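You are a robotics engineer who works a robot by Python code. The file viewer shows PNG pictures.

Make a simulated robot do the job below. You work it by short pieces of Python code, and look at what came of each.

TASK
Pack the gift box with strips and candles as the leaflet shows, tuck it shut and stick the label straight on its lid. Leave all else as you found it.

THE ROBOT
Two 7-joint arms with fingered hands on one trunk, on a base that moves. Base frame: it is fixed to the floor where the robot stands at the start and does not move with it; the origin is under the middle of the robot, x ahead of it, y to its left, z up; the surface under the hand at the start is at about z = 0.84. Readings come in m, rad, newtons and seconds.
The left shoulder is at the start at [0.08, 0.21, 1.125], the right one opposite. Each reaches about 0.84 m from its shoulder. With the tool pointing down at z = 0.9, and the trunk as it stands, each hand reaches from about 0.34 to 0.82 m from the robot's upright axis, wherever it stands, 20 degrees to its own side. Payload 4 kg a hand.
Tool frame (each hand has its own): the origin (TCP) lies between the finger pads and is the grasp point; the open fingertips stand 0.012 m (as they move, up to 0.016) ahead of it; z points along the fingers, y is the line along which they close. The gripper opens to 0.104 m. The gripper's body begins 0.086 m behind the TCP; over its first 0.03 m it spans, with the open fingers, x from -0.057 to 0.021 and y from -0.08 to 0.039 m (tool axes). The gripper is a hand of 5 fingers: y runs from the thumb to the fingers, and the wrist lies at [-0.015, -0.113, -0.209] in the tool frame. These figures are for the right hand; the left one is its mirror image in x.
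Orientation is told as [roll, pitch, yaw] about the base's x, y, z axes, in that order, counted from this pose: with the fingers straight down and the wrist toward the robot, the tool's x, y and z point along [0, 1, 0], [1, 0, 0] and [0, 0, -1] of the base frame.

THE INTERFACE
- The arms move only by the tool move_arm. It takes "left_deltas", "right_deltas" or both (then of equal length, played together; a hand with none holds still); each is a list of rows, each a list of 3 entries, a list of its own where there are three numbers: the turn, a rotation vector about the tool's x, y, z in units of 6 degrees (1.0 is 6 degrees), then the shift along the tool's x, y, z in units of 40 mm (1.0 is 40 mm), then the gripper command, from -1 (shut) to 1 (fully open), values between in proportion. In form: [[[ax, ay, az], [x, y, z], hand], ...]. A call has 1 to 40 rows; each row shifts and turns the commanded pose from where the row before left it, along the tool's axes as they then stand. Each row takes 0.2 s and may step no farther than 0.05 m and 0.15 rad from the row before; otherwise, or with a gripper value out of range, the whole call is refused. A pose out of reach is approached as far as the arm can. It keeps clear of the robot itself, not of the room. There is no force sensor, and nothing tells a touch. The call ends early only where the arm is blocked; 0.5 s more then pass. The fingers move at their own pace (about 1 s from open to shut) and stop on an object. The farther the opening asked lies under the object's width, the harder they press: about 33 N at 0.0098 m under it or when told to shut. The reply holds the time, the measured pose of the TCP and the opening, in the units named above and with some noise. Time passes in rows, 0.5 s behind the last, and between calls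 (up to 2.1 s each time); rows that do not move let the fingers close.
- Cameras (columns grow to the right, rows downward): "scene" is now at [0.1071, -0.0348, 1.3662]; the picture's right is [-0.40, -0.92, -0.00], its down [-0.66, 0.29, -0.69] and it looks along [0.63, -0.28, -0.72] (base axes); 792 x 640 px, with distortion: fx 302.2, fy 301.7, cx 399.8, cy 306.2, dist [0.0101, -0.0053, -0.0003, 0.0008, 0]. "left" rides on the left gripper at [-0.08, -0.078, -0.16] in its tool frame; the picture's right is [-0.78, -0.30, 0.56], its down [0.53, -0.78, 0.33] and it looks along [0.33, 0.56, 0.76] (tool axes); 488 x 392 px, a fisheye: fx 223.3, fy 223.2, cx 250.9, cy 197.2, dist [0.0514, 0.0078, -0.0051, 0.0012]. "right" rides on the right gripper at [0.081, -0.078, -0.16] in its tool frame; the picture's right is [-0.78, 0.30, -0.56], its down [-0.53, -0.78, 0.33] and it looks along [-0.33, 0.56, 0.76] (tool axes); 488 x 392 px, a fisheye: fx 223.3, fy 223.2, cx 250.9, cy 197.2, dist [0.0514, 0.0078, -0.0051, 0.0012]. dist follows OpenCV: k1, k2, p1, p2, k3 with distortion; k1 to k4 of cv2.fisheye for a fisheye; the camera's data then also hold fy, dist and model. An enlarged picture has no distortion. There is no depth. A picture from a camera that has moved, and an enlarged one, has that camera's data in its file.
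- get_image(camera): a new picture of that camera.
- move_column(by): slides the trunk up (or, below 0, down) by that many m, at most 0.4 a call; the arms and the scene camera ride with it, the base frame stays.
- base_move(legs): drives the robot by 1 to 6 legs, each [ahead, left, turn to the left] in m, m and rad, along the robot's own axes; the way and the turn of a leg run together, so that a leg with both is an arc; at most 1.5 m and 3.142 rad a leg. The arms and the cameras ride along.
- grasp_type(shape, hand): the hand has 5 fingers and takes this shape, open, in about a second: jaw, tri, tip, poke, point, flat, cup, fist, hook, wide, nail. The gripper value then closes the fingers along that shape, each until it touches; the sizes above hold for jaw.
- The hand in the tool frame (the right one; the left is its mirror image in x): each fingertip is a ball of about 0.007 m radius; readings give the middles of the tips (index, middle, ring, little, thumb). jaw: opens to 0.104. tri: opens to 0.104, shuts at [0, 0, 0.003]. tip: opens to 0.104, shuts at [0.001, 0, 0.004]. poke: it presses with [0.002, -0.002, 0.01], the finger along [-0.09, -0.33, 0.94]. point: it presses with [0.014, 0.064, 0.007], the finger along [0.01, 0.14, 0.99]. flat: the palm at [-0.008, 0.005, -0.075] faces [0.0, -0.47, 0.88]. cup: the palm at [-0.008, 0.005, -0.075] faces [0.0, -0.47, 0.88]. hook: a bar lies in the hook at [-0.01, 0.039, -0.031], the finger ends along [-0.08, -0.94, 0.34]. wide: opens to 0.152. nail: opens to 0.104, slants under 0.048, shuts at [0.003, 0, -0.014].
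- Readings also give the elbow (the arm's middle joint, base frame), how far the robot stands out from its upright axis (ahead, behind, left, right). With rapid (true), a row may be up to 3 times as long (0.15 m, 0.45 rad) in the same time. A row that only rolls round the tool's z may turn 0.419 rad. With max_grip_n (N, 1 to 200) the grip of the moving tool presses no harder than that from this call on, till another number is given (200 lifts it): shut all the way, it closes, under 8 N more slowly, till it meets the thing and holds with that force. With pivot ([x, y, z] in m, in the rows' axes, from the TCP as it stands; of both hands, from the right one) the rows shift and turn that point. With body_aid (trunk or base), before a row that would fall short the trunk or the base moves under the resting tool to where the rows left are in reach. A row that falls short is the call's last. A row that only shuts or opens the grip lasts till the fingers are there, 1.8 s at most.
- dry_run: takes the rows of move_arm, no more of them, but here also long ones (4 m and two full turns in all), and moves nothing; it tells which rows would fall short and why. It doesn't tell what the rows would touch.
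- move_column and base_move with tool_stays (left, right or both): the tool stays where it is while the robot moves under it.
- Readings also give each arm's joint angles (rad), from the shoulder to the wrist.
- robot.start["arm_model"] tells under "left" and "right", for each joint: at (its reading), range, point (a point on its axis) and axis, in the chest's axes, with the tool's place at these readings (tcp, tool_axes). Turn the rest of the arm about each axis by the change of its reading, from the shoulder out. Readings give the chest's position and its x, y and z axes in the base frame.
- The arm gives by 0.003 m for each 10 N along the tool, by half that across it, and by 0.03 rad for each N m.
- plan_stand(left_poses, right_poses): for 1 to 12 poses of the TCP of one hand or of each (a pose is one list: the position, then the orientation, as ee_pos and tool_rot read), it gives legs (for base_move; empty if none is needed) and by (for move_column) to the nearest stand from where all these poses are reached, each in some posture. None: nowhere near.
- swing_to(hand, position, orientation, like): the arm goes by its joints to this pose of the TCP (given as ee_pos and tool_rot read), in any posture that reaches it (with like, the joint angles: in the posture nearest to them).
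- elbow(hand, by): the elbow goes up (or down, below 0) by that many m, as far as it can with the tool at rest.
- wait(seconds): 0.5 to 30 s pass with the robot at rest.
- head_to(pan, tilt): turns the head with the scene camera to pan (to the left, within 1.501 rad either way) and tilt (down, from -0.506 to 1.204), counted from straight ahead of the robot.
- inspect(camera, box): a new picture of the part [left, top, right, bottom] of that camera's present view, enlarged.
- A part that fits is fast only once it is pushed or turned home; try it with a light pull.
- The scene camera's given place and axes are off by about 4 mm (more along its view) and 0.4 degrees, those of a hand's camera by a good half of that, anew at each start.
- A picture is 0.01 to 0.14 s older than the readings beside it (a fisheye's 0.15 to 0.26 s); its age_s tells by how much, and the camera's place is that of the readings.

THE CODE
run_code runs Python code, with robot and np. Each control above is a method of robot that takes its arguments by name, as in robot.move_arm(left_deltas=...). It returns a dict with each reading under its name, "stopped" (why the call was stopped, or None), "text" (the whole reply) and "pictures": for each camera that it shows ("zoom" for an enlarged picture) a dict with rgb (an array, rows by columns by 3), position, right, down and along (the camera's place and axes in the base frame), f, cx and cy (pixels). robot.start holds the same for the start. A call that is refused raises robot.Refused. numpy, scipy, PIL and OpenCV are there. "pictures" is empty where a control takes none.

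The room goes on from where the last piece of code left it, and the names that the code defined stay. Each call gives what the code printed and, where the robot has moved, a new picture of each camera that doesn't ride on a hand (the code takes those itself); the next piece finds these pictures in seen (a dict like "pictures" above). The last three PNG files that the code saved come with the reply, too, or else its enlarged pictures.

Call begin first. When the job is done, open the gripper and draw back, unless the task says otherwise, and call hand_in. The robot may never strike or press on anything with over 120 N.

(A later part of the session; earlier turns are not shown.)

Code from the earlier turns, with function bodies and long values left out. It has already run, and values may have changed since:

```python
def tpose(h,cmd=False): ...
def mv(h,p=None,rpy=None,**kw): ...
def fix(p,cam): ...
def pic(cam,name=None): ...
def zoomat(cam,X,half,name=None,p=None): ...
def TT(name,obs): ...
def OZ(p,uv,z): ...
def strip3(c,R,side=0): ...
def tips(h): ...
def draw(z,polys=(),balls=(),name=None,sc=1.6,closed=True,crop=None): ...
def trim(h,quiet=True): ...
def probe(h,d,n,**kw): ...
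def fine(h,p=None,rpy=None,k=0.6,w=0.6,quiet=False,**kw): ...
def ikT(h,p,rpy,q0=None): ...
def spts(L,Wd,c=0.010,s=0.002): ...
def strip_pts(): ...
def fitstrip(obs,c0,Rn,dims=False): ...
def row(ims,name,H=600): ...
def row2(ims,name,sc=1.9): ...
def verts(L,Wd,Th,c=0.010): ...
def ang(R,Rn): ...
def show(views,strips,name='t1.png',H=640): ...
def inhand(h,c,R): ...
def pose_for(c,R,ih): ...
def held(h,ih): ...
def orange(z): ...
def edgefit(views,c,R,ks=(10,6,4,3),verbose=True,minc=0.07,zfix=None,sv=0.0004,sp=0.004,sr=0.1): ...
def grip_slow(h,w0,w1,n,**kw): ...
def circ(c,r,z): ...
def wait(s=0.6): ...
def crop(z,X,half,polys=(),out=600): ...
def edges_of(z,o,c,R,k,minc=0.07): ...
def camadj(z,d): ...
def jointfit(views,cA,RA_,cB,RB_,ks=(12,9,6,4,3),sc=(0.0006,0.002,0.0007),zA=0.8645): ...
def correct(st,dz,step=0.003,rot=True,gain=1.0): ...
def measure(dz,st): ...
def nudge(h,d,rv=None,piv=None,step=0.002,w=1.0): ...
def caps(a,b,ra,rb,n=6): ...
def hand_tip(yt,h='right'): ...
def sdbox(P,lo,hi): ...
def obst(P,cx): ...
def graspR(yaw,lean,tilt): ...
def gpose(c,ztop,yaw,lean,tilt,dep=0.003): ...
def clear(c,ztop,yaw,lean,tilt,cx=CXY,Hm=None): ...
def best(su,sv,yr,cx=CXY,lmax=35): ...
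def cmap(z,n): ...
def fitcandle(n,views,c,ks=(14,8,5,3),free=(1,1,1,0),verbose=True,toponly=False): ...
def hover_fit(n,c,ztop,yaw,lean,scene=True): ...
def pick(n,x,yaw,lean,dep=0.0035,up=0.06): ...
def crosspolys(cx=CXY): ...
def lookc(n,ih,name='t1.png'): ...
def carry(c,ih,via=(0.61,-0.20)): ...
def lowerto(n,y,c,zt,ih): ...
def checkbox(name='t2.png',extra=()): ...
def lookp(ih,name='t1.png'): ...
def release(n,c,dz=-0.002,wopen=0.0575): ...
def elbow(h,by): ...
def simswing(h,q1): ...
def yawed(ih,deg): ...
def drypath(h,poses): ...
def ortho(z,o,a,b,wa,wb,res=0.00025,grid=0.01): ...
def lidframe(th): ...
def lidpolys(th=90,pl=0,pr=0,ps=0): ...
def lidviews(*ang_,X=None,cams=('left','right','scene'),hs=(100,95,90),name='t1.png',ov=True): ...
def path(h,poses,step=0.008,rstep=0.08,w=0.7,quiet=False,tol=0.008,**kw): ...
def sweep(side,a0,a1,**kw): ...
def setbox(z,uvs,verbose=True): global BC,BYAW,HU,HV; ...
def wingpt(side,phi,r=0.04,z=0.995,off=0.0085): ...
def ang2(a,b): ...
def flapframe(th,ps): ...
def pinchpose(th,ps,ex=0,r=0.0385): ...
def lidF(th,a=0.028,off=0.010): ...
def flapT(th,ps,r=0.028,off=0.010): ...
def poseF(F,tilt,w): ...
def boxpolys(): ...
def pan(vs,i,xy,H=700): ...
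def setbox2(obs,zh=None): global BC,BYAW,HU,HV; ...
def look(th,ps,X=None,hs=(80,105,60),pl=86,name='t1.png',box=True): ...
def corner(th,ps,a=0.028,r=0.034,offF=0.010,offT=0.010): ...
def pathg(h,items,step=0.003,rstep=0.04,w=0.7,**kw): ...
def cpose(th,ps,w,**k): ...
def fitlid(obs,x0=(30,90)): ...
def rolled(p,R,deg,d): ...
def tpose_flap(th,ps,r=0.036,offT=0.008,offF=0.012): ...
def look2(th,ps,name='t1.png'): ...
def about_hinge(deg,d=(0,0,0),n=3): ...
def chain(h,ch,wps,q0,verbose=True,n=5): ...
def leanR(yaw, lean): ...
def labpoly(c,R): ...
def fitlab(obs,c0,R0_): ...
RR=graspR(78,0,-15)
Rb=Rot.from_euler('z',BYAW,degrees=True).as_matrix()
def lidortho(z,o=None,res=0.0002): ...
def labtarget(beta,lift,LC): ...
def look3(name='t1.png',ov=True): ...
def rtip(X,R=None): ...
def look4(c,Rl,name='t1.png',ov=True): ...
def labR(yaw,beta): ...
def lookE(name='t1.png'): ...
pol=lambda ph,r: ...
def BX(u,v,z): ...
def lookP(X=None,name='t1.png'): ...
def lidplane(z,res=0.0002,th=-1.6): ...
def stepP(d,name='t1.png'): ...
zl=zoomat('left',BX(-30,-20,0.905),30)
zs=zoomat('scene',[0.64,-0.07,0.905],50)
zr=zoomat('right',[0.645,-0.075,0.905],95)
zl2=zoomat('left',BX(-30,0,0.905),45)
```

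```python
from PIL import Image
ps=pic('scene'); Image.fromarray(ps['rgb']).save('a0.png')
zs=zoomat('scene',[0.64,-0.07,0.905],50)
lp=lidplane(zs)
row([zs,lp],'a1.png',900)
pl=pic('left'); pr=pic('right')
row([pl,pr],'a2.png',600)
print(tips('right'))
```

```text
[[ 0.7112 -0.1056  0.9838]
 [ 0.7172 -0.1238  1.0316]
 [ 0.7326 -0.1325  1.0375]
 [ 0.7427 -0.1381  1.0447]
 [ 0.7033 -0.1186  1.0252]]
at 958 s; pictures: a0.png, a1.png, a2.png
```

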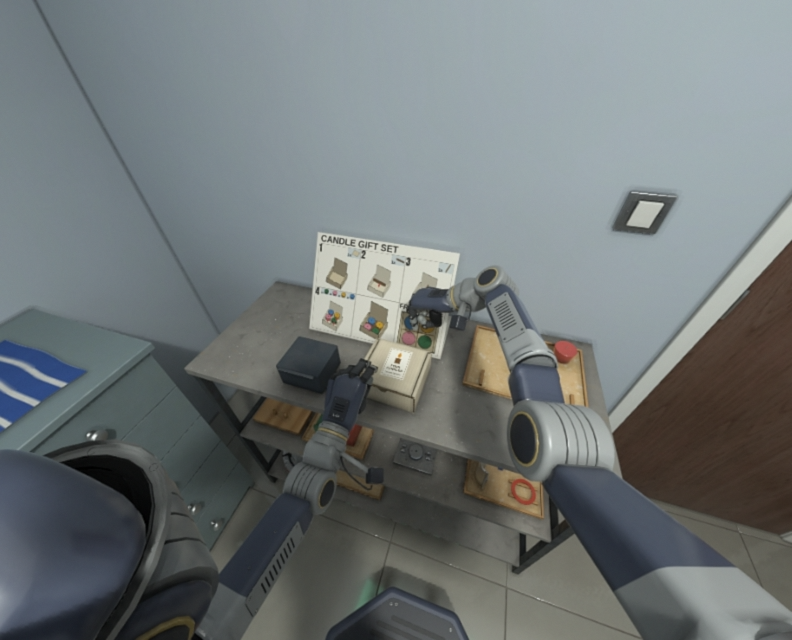

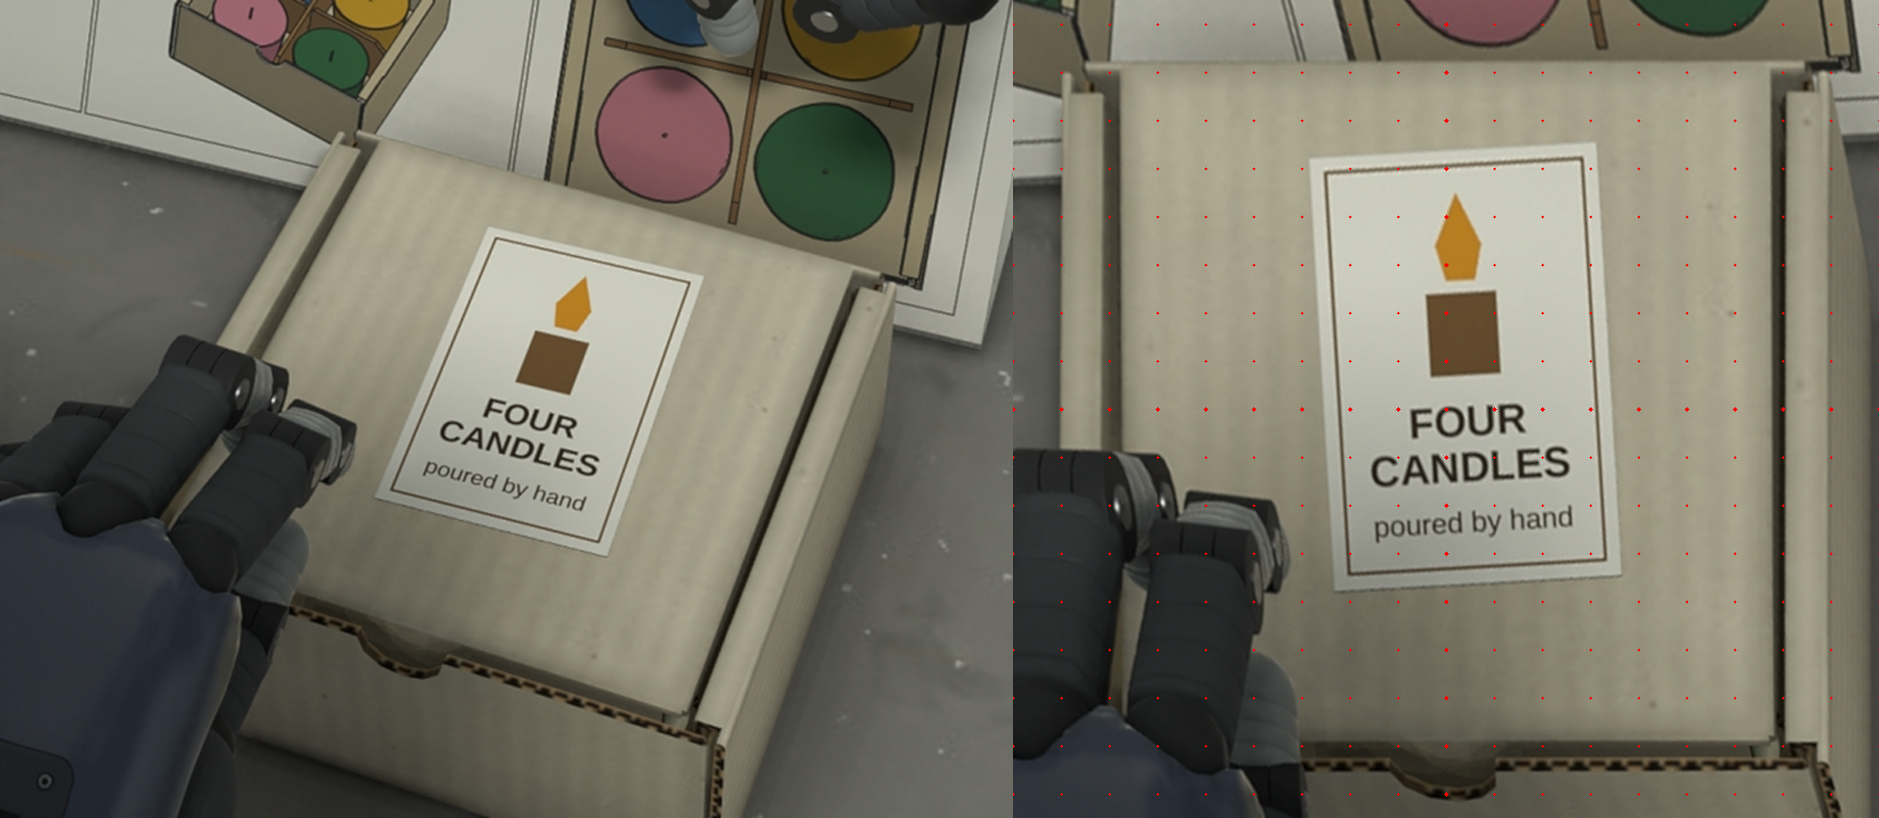

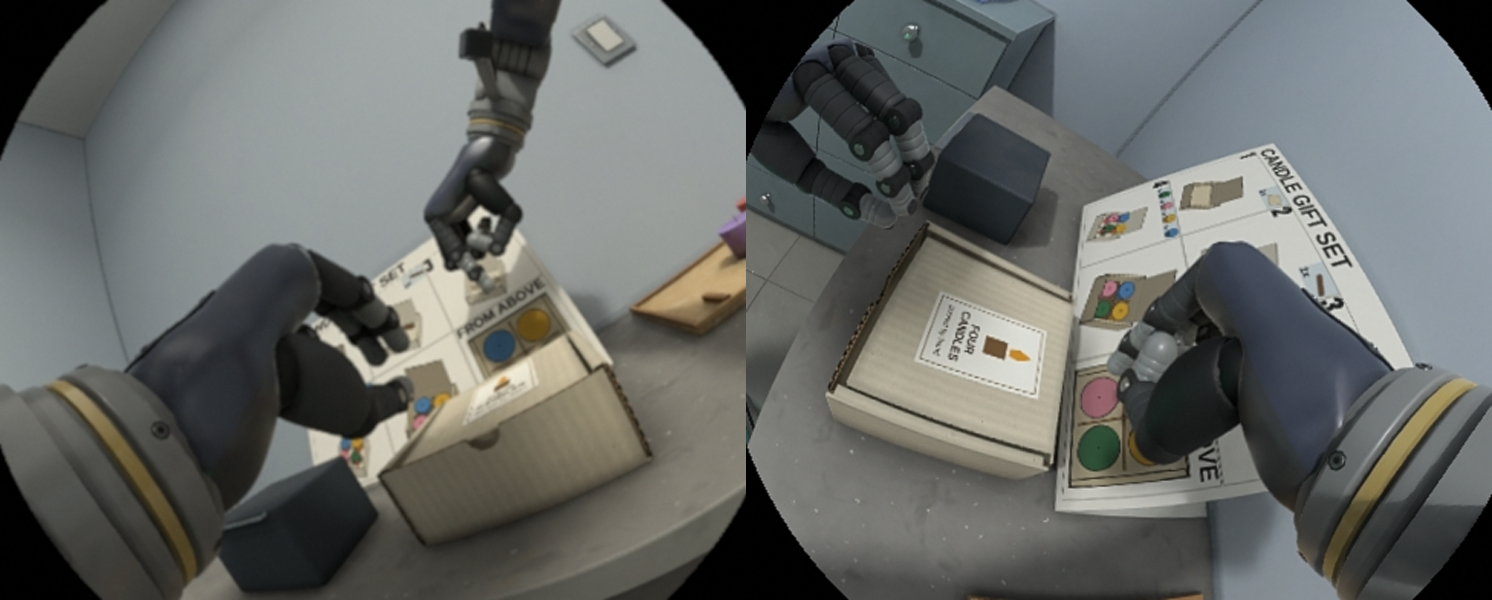

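```python
mv('right',rtip(BX(63,-25,0.935)),RR,step=0.01)
fine('right',rtip(BX(63,-25,0.920)),RR,step=0.004)
print((tips('right')[0]-BX(0,0,0))@Rb*1000)
zl=zoomat('left',tips('right')[0]-[0,0,0.003],22); zs=zoomat('scene',[0.64,-0.07,0.905],50)
zr=zoomat('right',tips('right')[0]-[0,0,0.003],40)
row([zl,lidplane(zs),zr],'t1.png',700)
```

```text
right T [ 0.7081 -0.0983  0.937 ] rpy [  0.3 -15.1  77.9] w 0.0001 err mm [ 3.3  1.9 -0.8] deg [ 0.2  0.3 -0. ] stop: None q [-0.38  1.23  0.24  0.14  0.68 -1.   -1.38]
right T [ 0.7067 -0.0998  0.9213] rpy [ -0.1 -15.2  78.2] w 0.0001 err mm [ 1.9  0.4 -1.5] deg [ 0.2 -0.1  0.1] stop: None q [-0.38  1.22  0.25  0.11  0.69 -0.98 -1.42]
[ 64.8552 -24.5317 918.4983]
at 962 s; pictures: scene, t1.png
```

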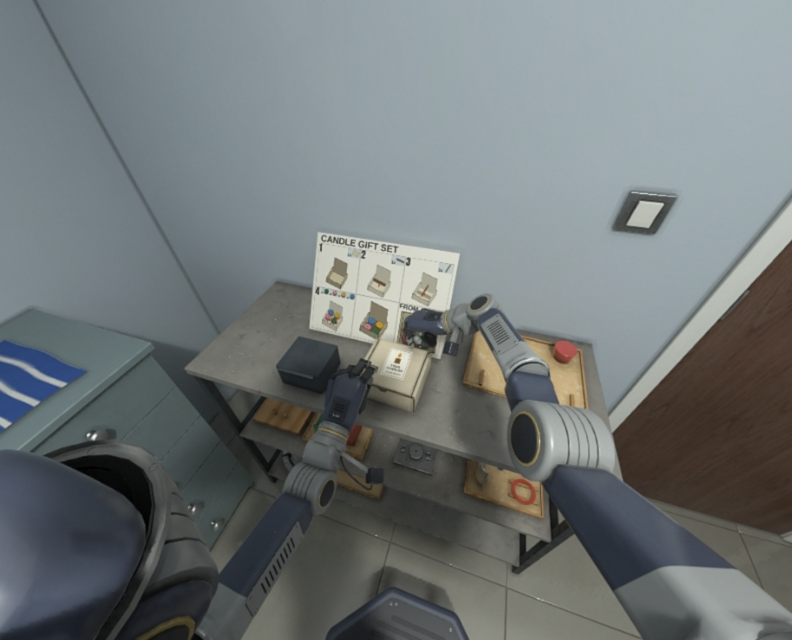

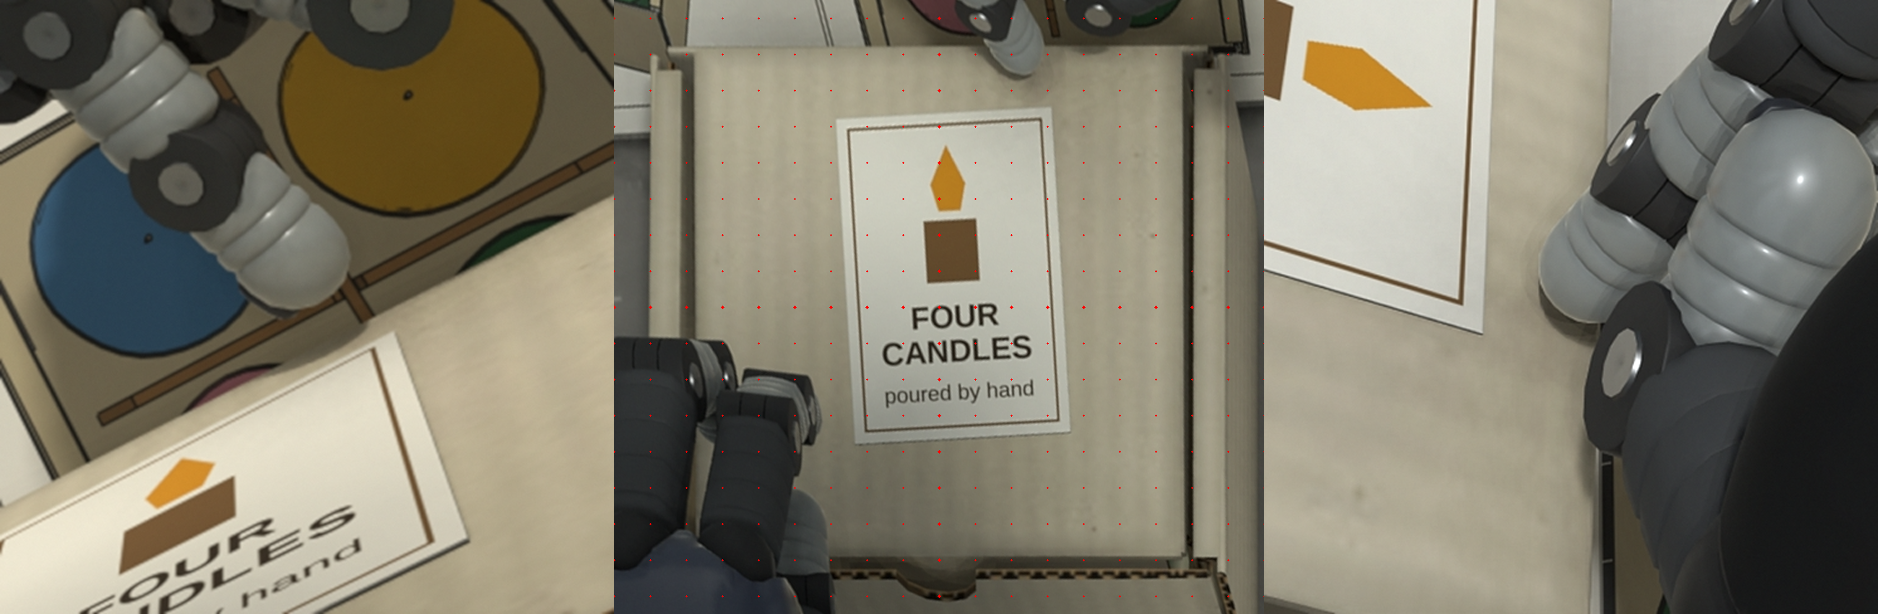

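```python
def stepQ(d,name='t1.png'):
    nudge('right',d,step=0.001,w=0.9); print((tips('right')[0]-BX(0,0,0))@Rb*1000)
    zl=zoomat('left',tips('right')[0]-[0,0,0.003],22); zs=zoomat('scene',[0.64,-0.07,0.905],50)
    zr=zoomat('right',tips('right')[0]-[0,0,0.003],40)
    row([zl,lidplane(zs),zr],name,700); return zl,zs,zr
q0=stepQ(Rb@[-0.001,-0.001,-0.004])
```

```text
right T [ 0.7035 -0.1018  0.917 ] rpy [ -0.1 -15.2  78.2] w 0.0001 err mm [-0.3 -0.7 -1.8] deg [ 0.2 -0.1  0.1] stop: None q [-0.38  1.2   0.25  0.13  0.69 -0.98 -1.42]
[ 61.7644 -26.7172 914.1983]
at 964 s; pictures: scene, t1.png
```

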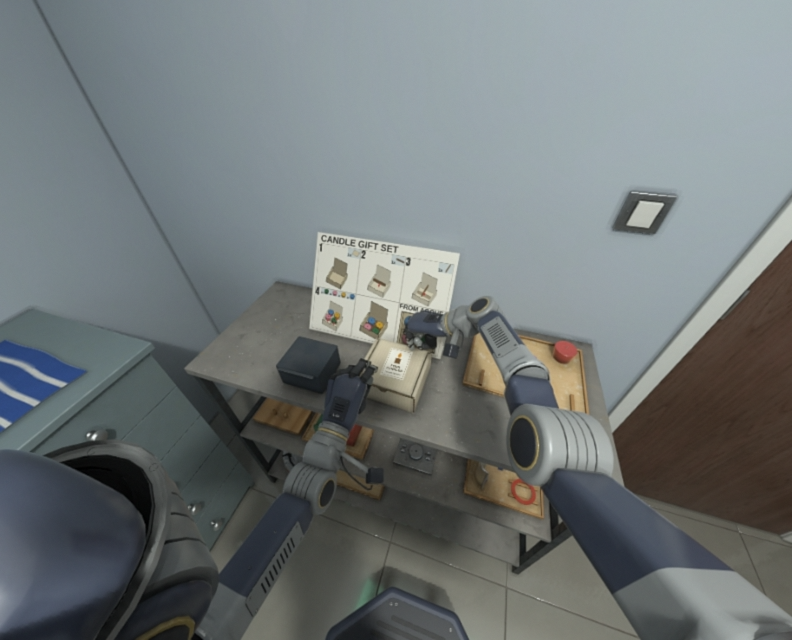

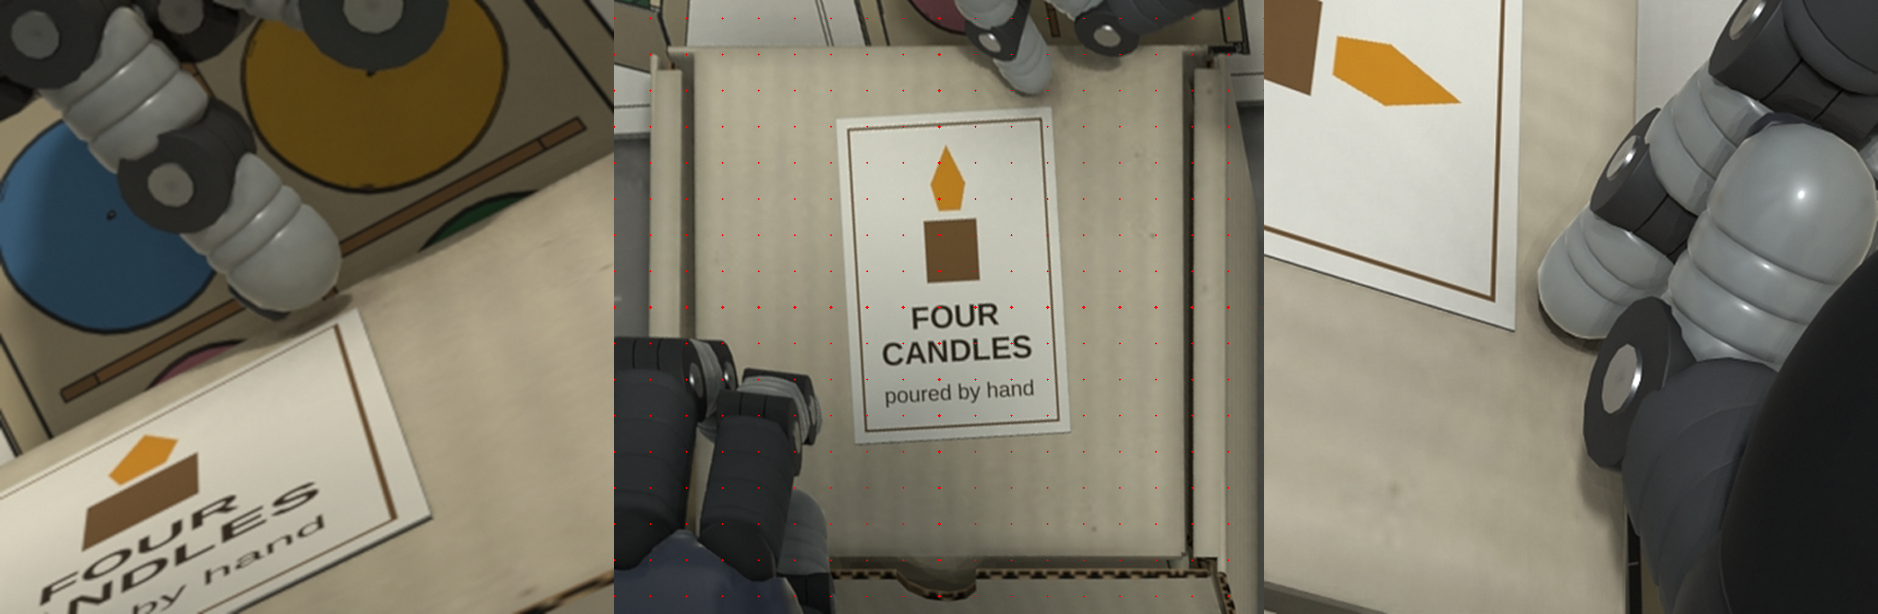

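```python
q1=stepQ(Rb@[0,0,-0.0013])
```

```text
right T [ 0.7036 -0.1018  0.9165] rpy [ -0.1 -15.2  78.2] w 0.0001 err mm [-0.2 -0.7 -1. ] deg [ 0.2 -0.1  0.1] stop: None q [-0.38  1.2   0.26  0.13  0.69 -0.98 -1.42]
[ 61.8564 -26.678  913.6983]
at 966 s; pictures: scene, t1.png
```

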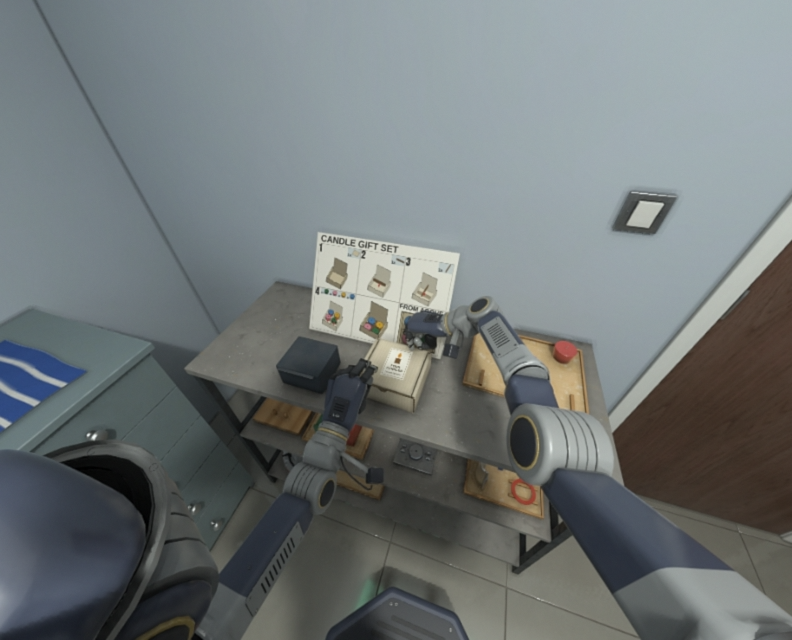

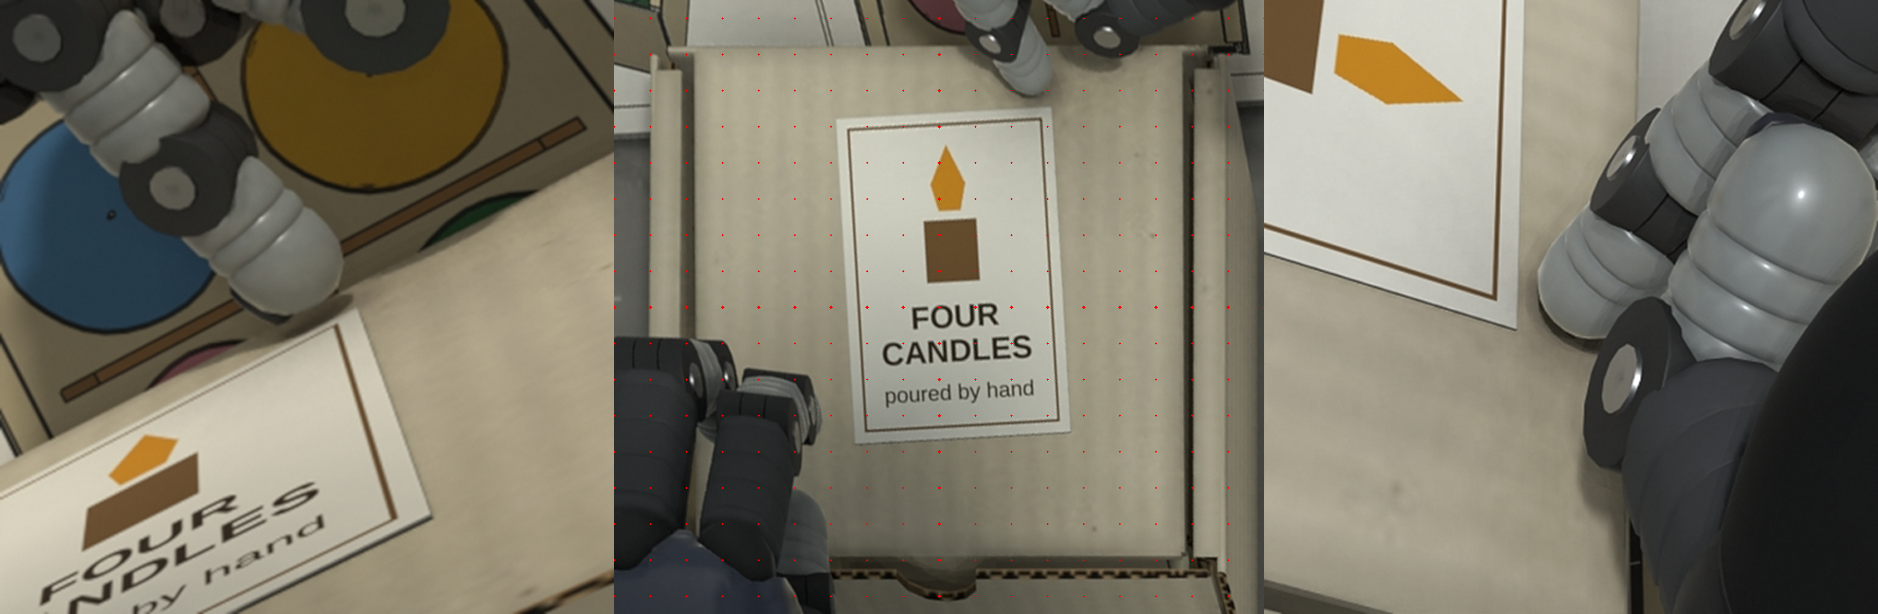

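```python
q2=stepQ(Rb@[-0.0035,0,-0.0006])
```

```text
right T [ 0.7018 -0.1018  0.9157] rpy [ -0.1 -15.2  78.2] w 0.0001 err mm [ 1.6 -0.8 -1.2] deg [ 0.2 -0.1  0.1] stop: None q [-0.39  1.17  0.25  0.19  0.69 -1.   -1.4 ]
[ 60.1492 -26.7528 912.8983]
at 968 s; pictures: scene, t1.png
```

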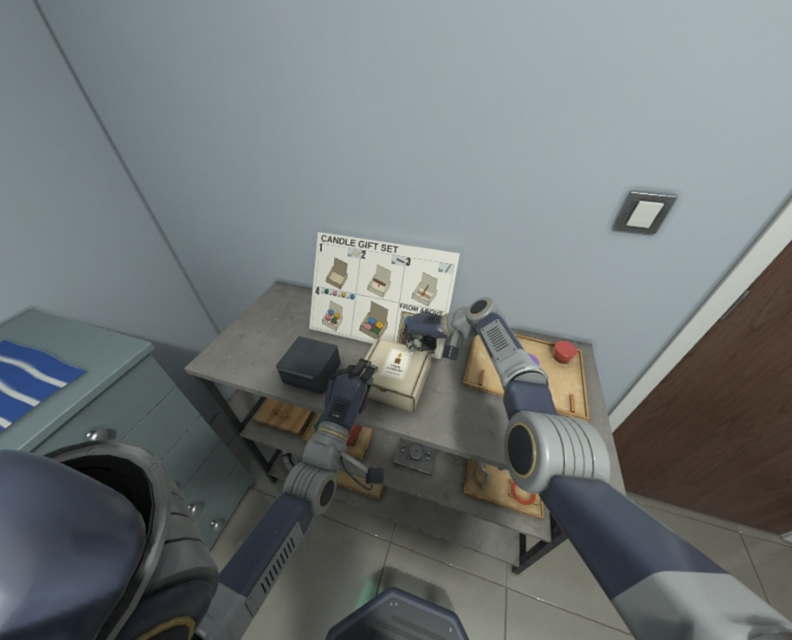

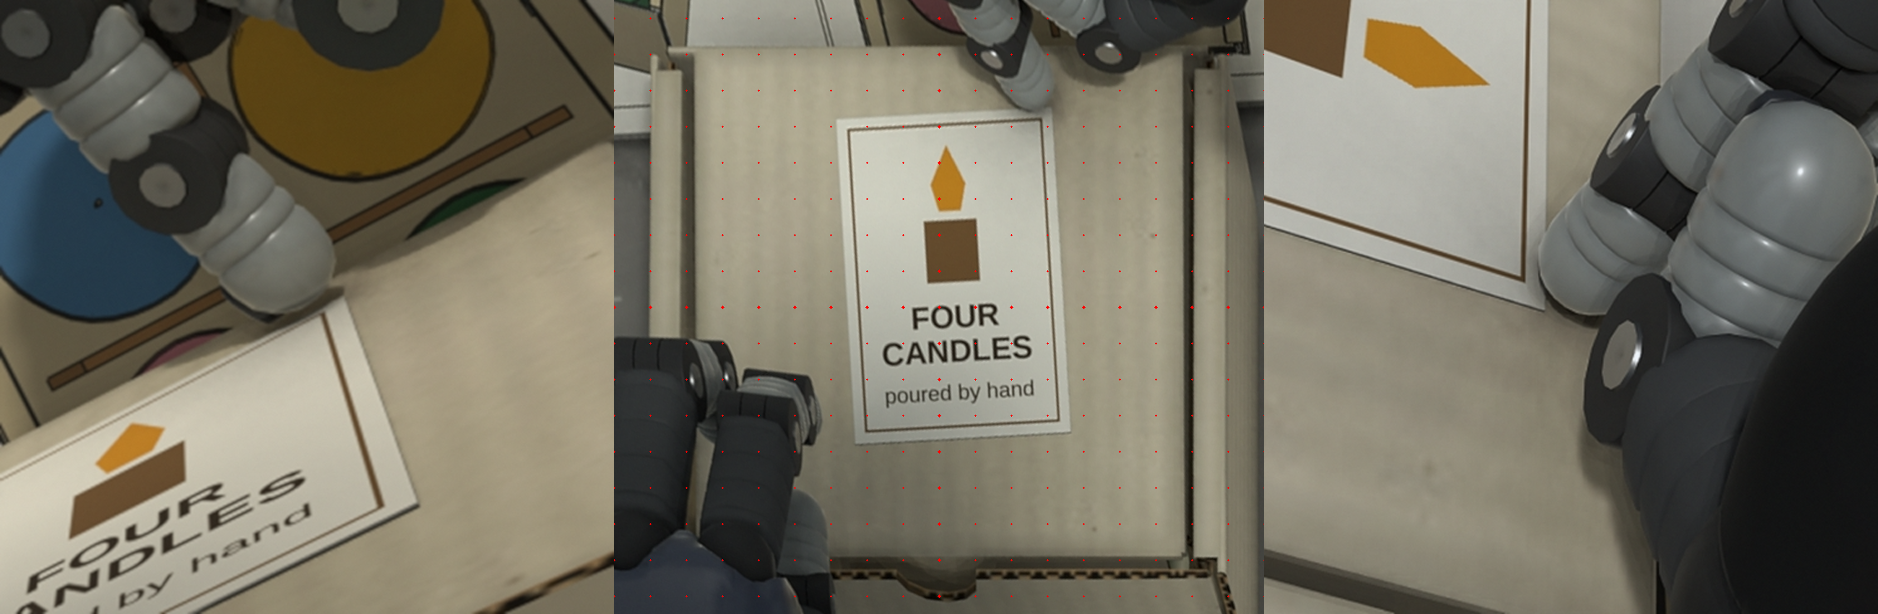

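```python
q3=stepQ(Rb@[-0.0025,0,-0.0001])
```

```text
right T [ 0.6972 -0.1012  0.9163] rpy [ -0.1 -15.2  78.2] w 0.0001 err mm [-0.5 -0.3 -0.5] deg [ 0.2 -0.1  0.1] stop: None q [-0.4   1.15  0.25  0.24  0.68 -1.02 -1.38]
[ 55.5151 -26.3348 913.4983]
at 970 s; pictures: scene, t1.png
```

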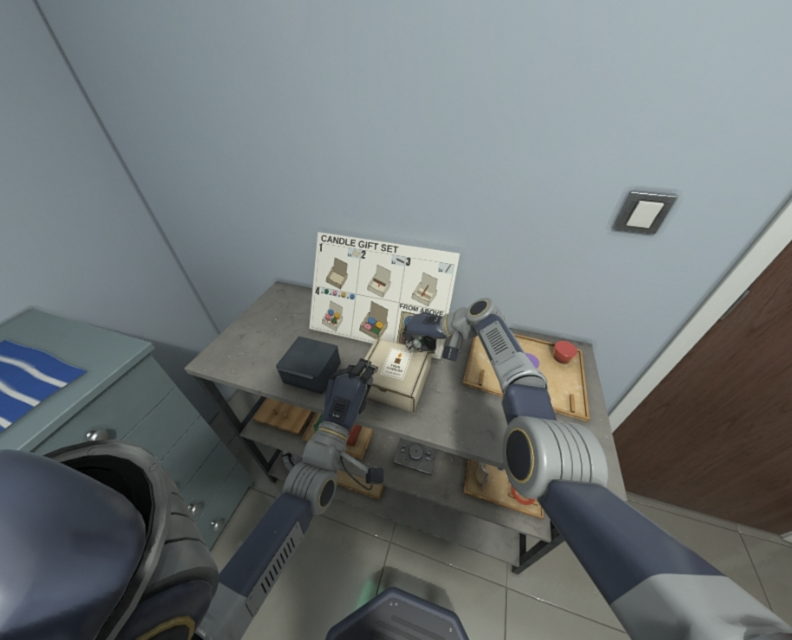

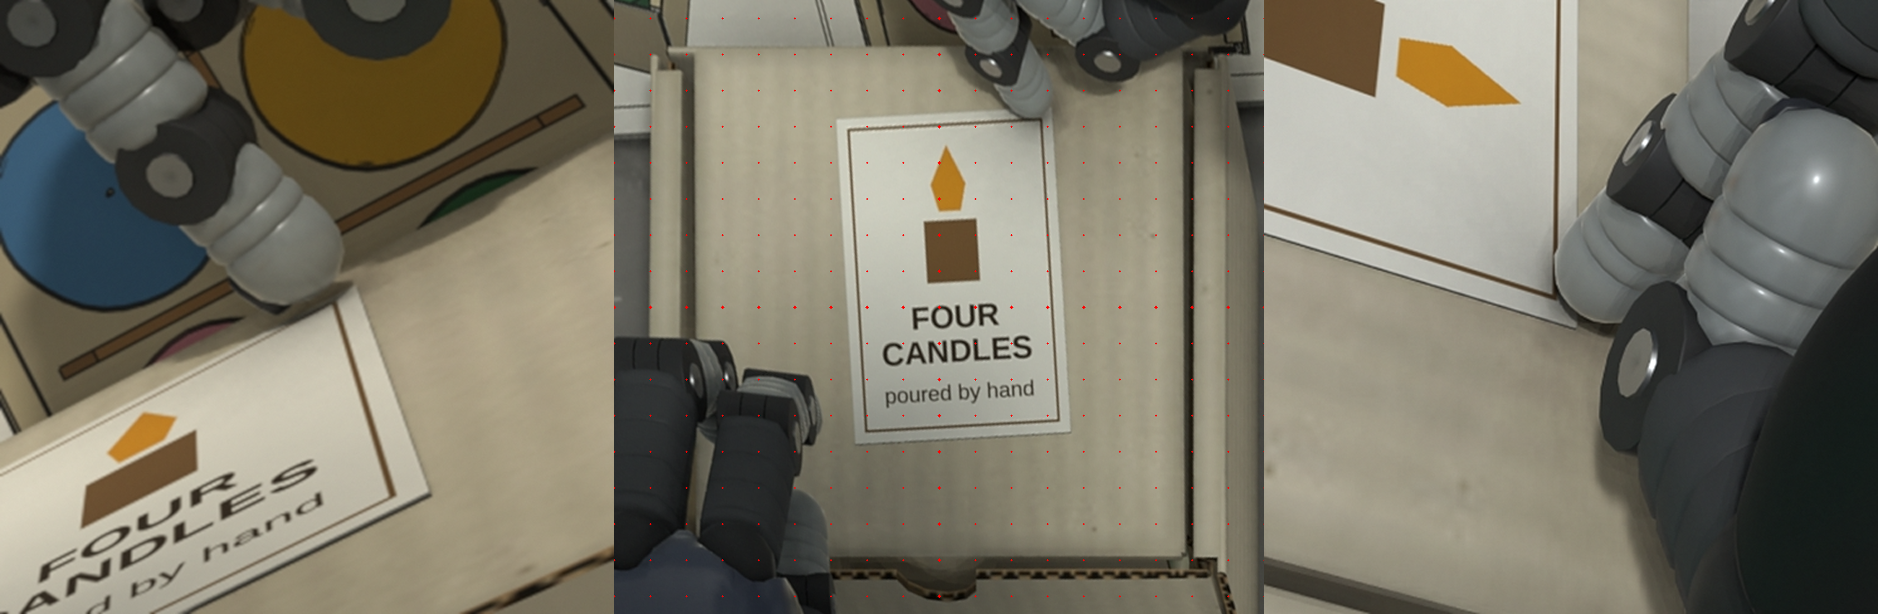

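```python
q4=stepQ(Rb@[-0.002,0,-0.0004])
```

```text
right T [ 0.6954 -0.1019  0.9162] rpy [ -0.1 -15.2  78.2] w 0.0001 err mm [-0.4 -1.1 -0.2] deg [ 0.2 -0.1  0.1] stop: None q [-0.41  1.13  0.24  0.28  0.68 -1.03 -1.36]
[ 53.6749 -27.1183 913.3983]
at 972 s; pictures: scene, t1.png
```

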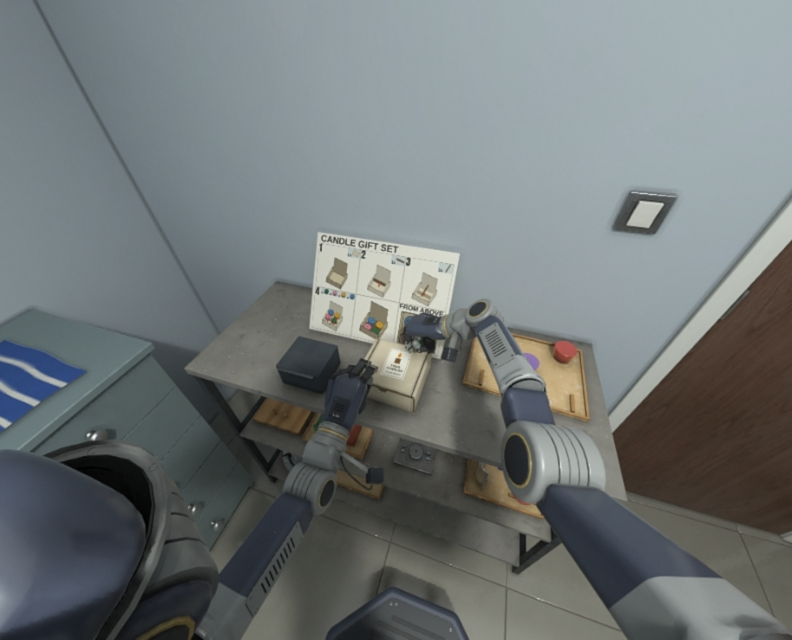

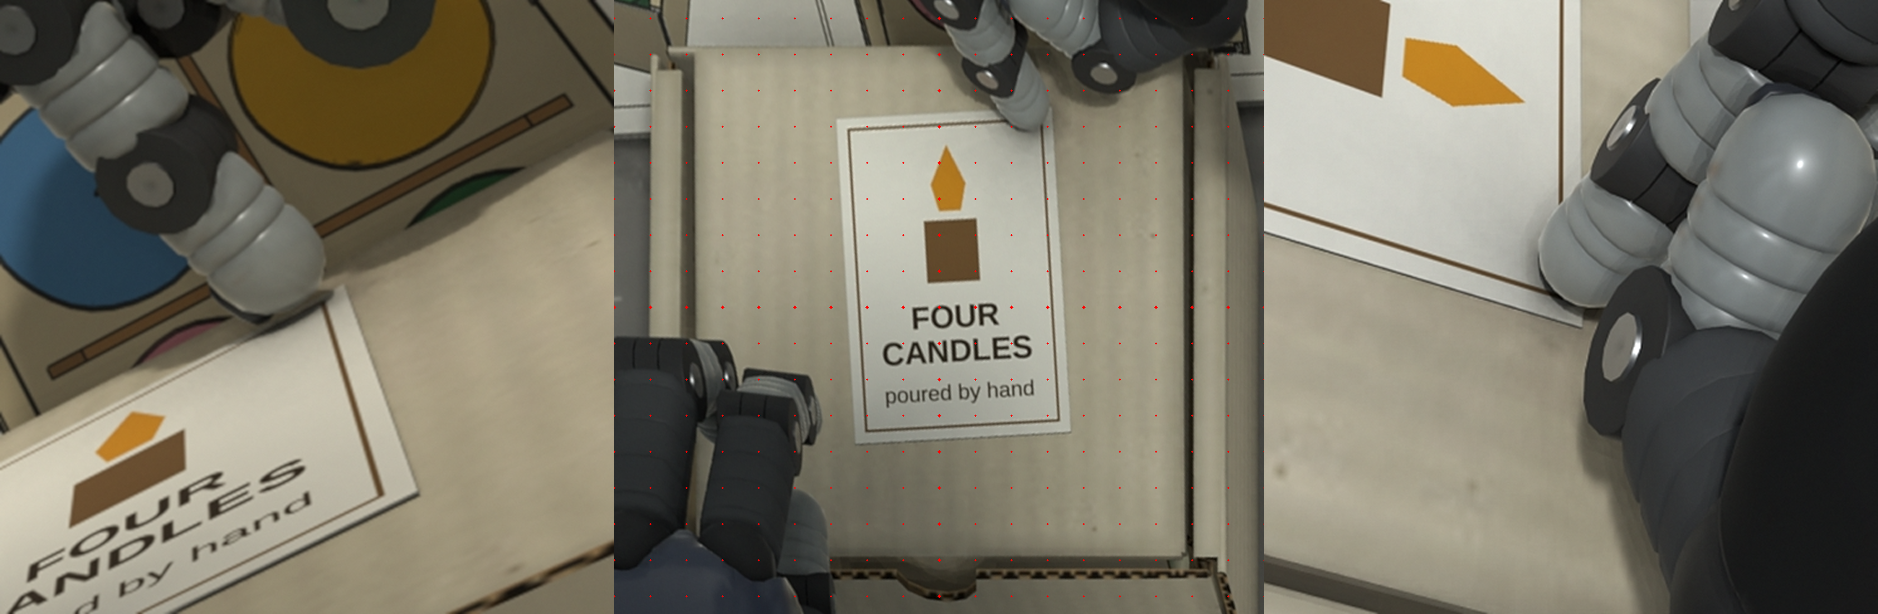

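```python
q5=stepQ(Rb@[-0.002,0,-0.0012])
```

```text
right T [ 0.6934 -0.1008  0.9161] rpy [ -0.1 -15.2  78.2] w 0.0001 err mm [-0.4 -0.1  0.9] deg [ 0.2 -0.1  0.1] stop: None q [-0.41  1.12  0.24  0.29  0.68 -1.03 -1.36]
[ 51.4336 -26.0922 913.6137]
at 974 s; pictures: scene, t1.png
```

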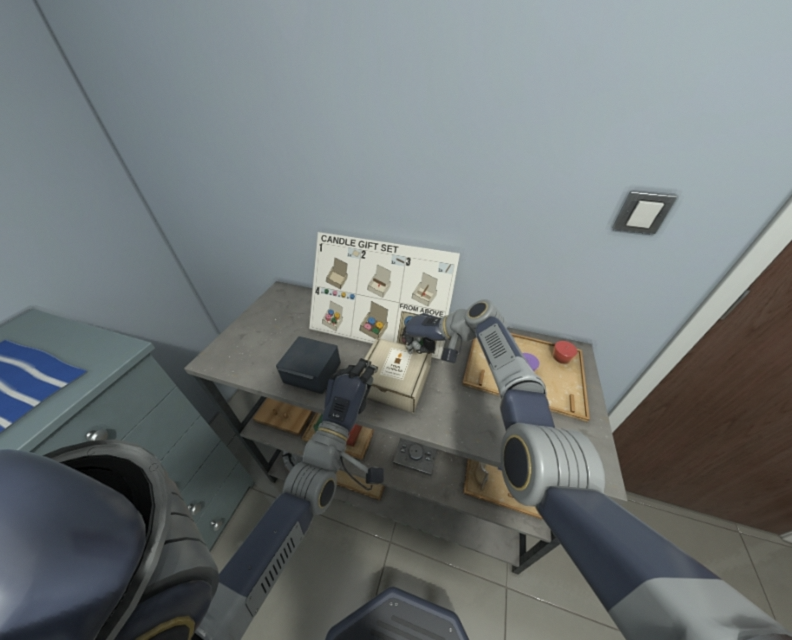

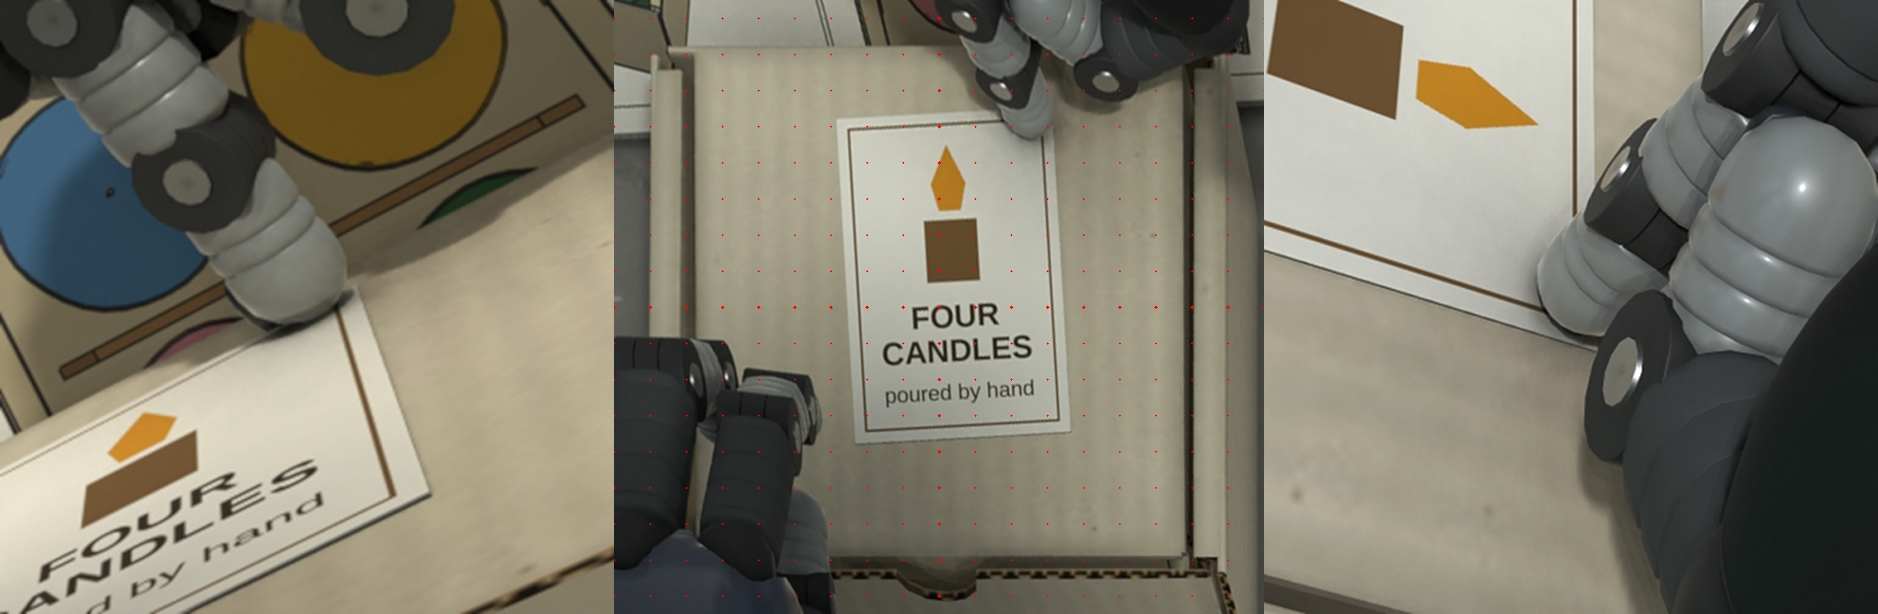

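```python
nudge('right',[0,0,0.008],step=0.003,w=0.5)
def lidz(u): return 0.9076-(72-u)/1000*np.sin(np.radians(2.0))
def pressat(u,v,pre=0.0035,hold=1.2,show=False):
    zc=lidz(u)+0.0065
    fine('right',rtip(BX(u,v,zc+0.007)),RR,k=0,step=0.008,w=0.5,quiet=True)
    fine('right',rtip(BX(u,v,zc+0.001)),RR,k=0,step=0.003,w=0.0,quiet=True)
    fine('right',rtip(BX(u,v,zc-pre)),RR,k=0,step=0.0015,w=hold)
    print('tip',((tips('right')[0]-BX(0,0,0))@Rb*1000).round(1),'contact z',round(zc*1000,1))
    out=None
    if show:
        zl=zoomat('left',tips('right')[0]-[0,0,0.003],40); zs=zoomat('scene',[0.64,-0.07,0.905],50)
        zr=zoomat('right',tips('right')[0]-[0,0,0.003],60)
        row([zl,lidplane(zs),zr],'t1.png',700)
    fine('right',rtip(BX(u,v,zc+0.007)),RR,k=0,step=0.003,w=0.0,quiet=True)
pressat(9,-4,show=True)
```

```text
right T [ 0.6925 -0.1015  0.9232] rpy [ -0.1 -15.2  78.2] w 0.0001 err mm [-1.3 -0.9 -0. ] deg [ 0.2 -0.1  0.1] stop: None q [-0.41  1.11  0.24  0.33  0.67 -1.05 -1.33]
right T [ 0.653  -0.0766  0.9146] rpy [ -0.2 -15.4  78. ] w 0.0001 err mm [1.  0.1 3.7] deg [ 0.4 -0.3 -0. ] stop: None q [-0.51  0.96  0.22  0.58  0.65 -1.07 -1.22]
tip [ 10.   -3.8 912.1] contact z 911.9
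at 982 s; pictures: scene, t1.png
```

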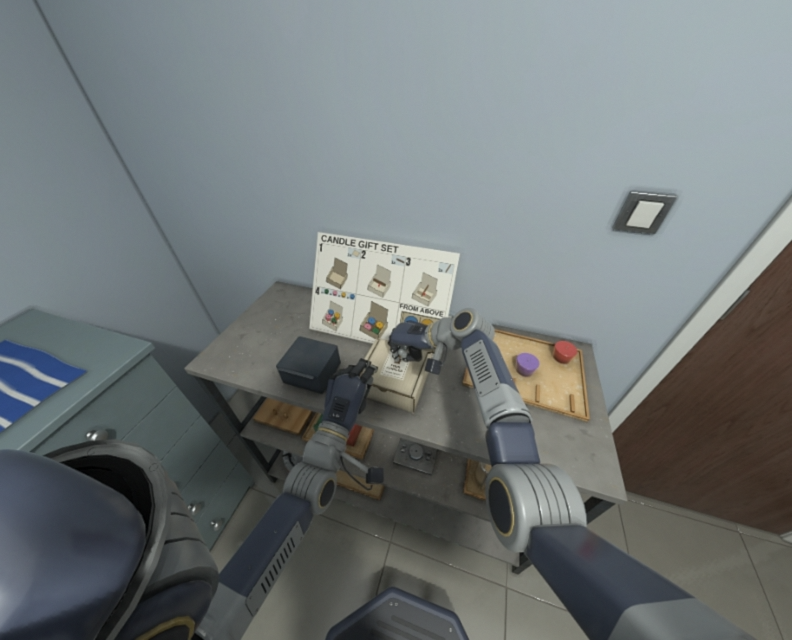

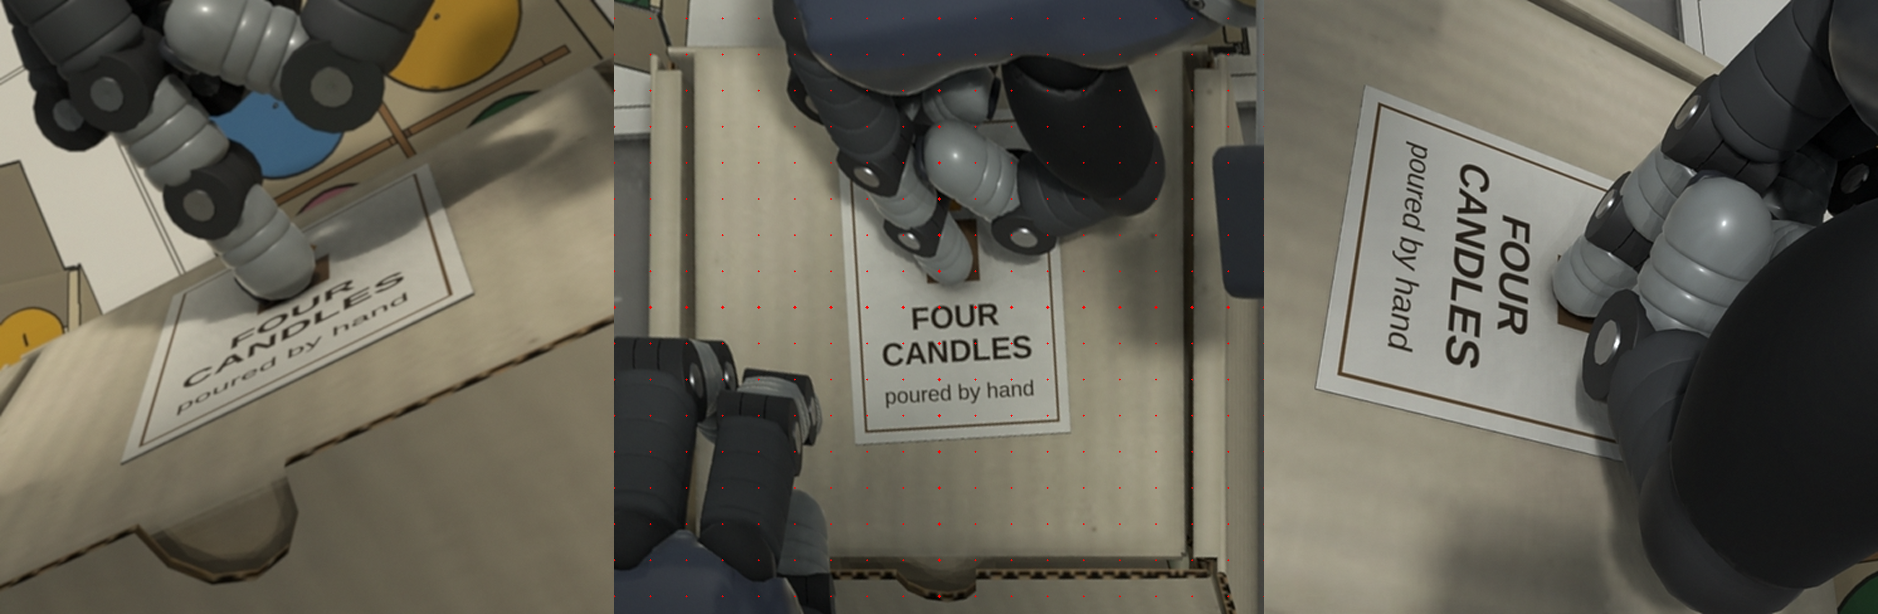

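```python
pL,RL_=tpose('left',True)
print(drypath('left',[(np.array([0.53,-0.02,1.0]),RL_),(np.array([0.50,0.05,1.04]),RL_)]))
```

```text
4
every row is in reach
left fingertips at the last pose, as now bent (base frame): [[0.494, -0.139, 1.048], [0.501, -0.123, 1.048], [0.448, -0.085, 1.055], [0.446, -0.073, 1.057], [0.486, -0.127, 1.024]]
at 982 s; pictures: scene
```

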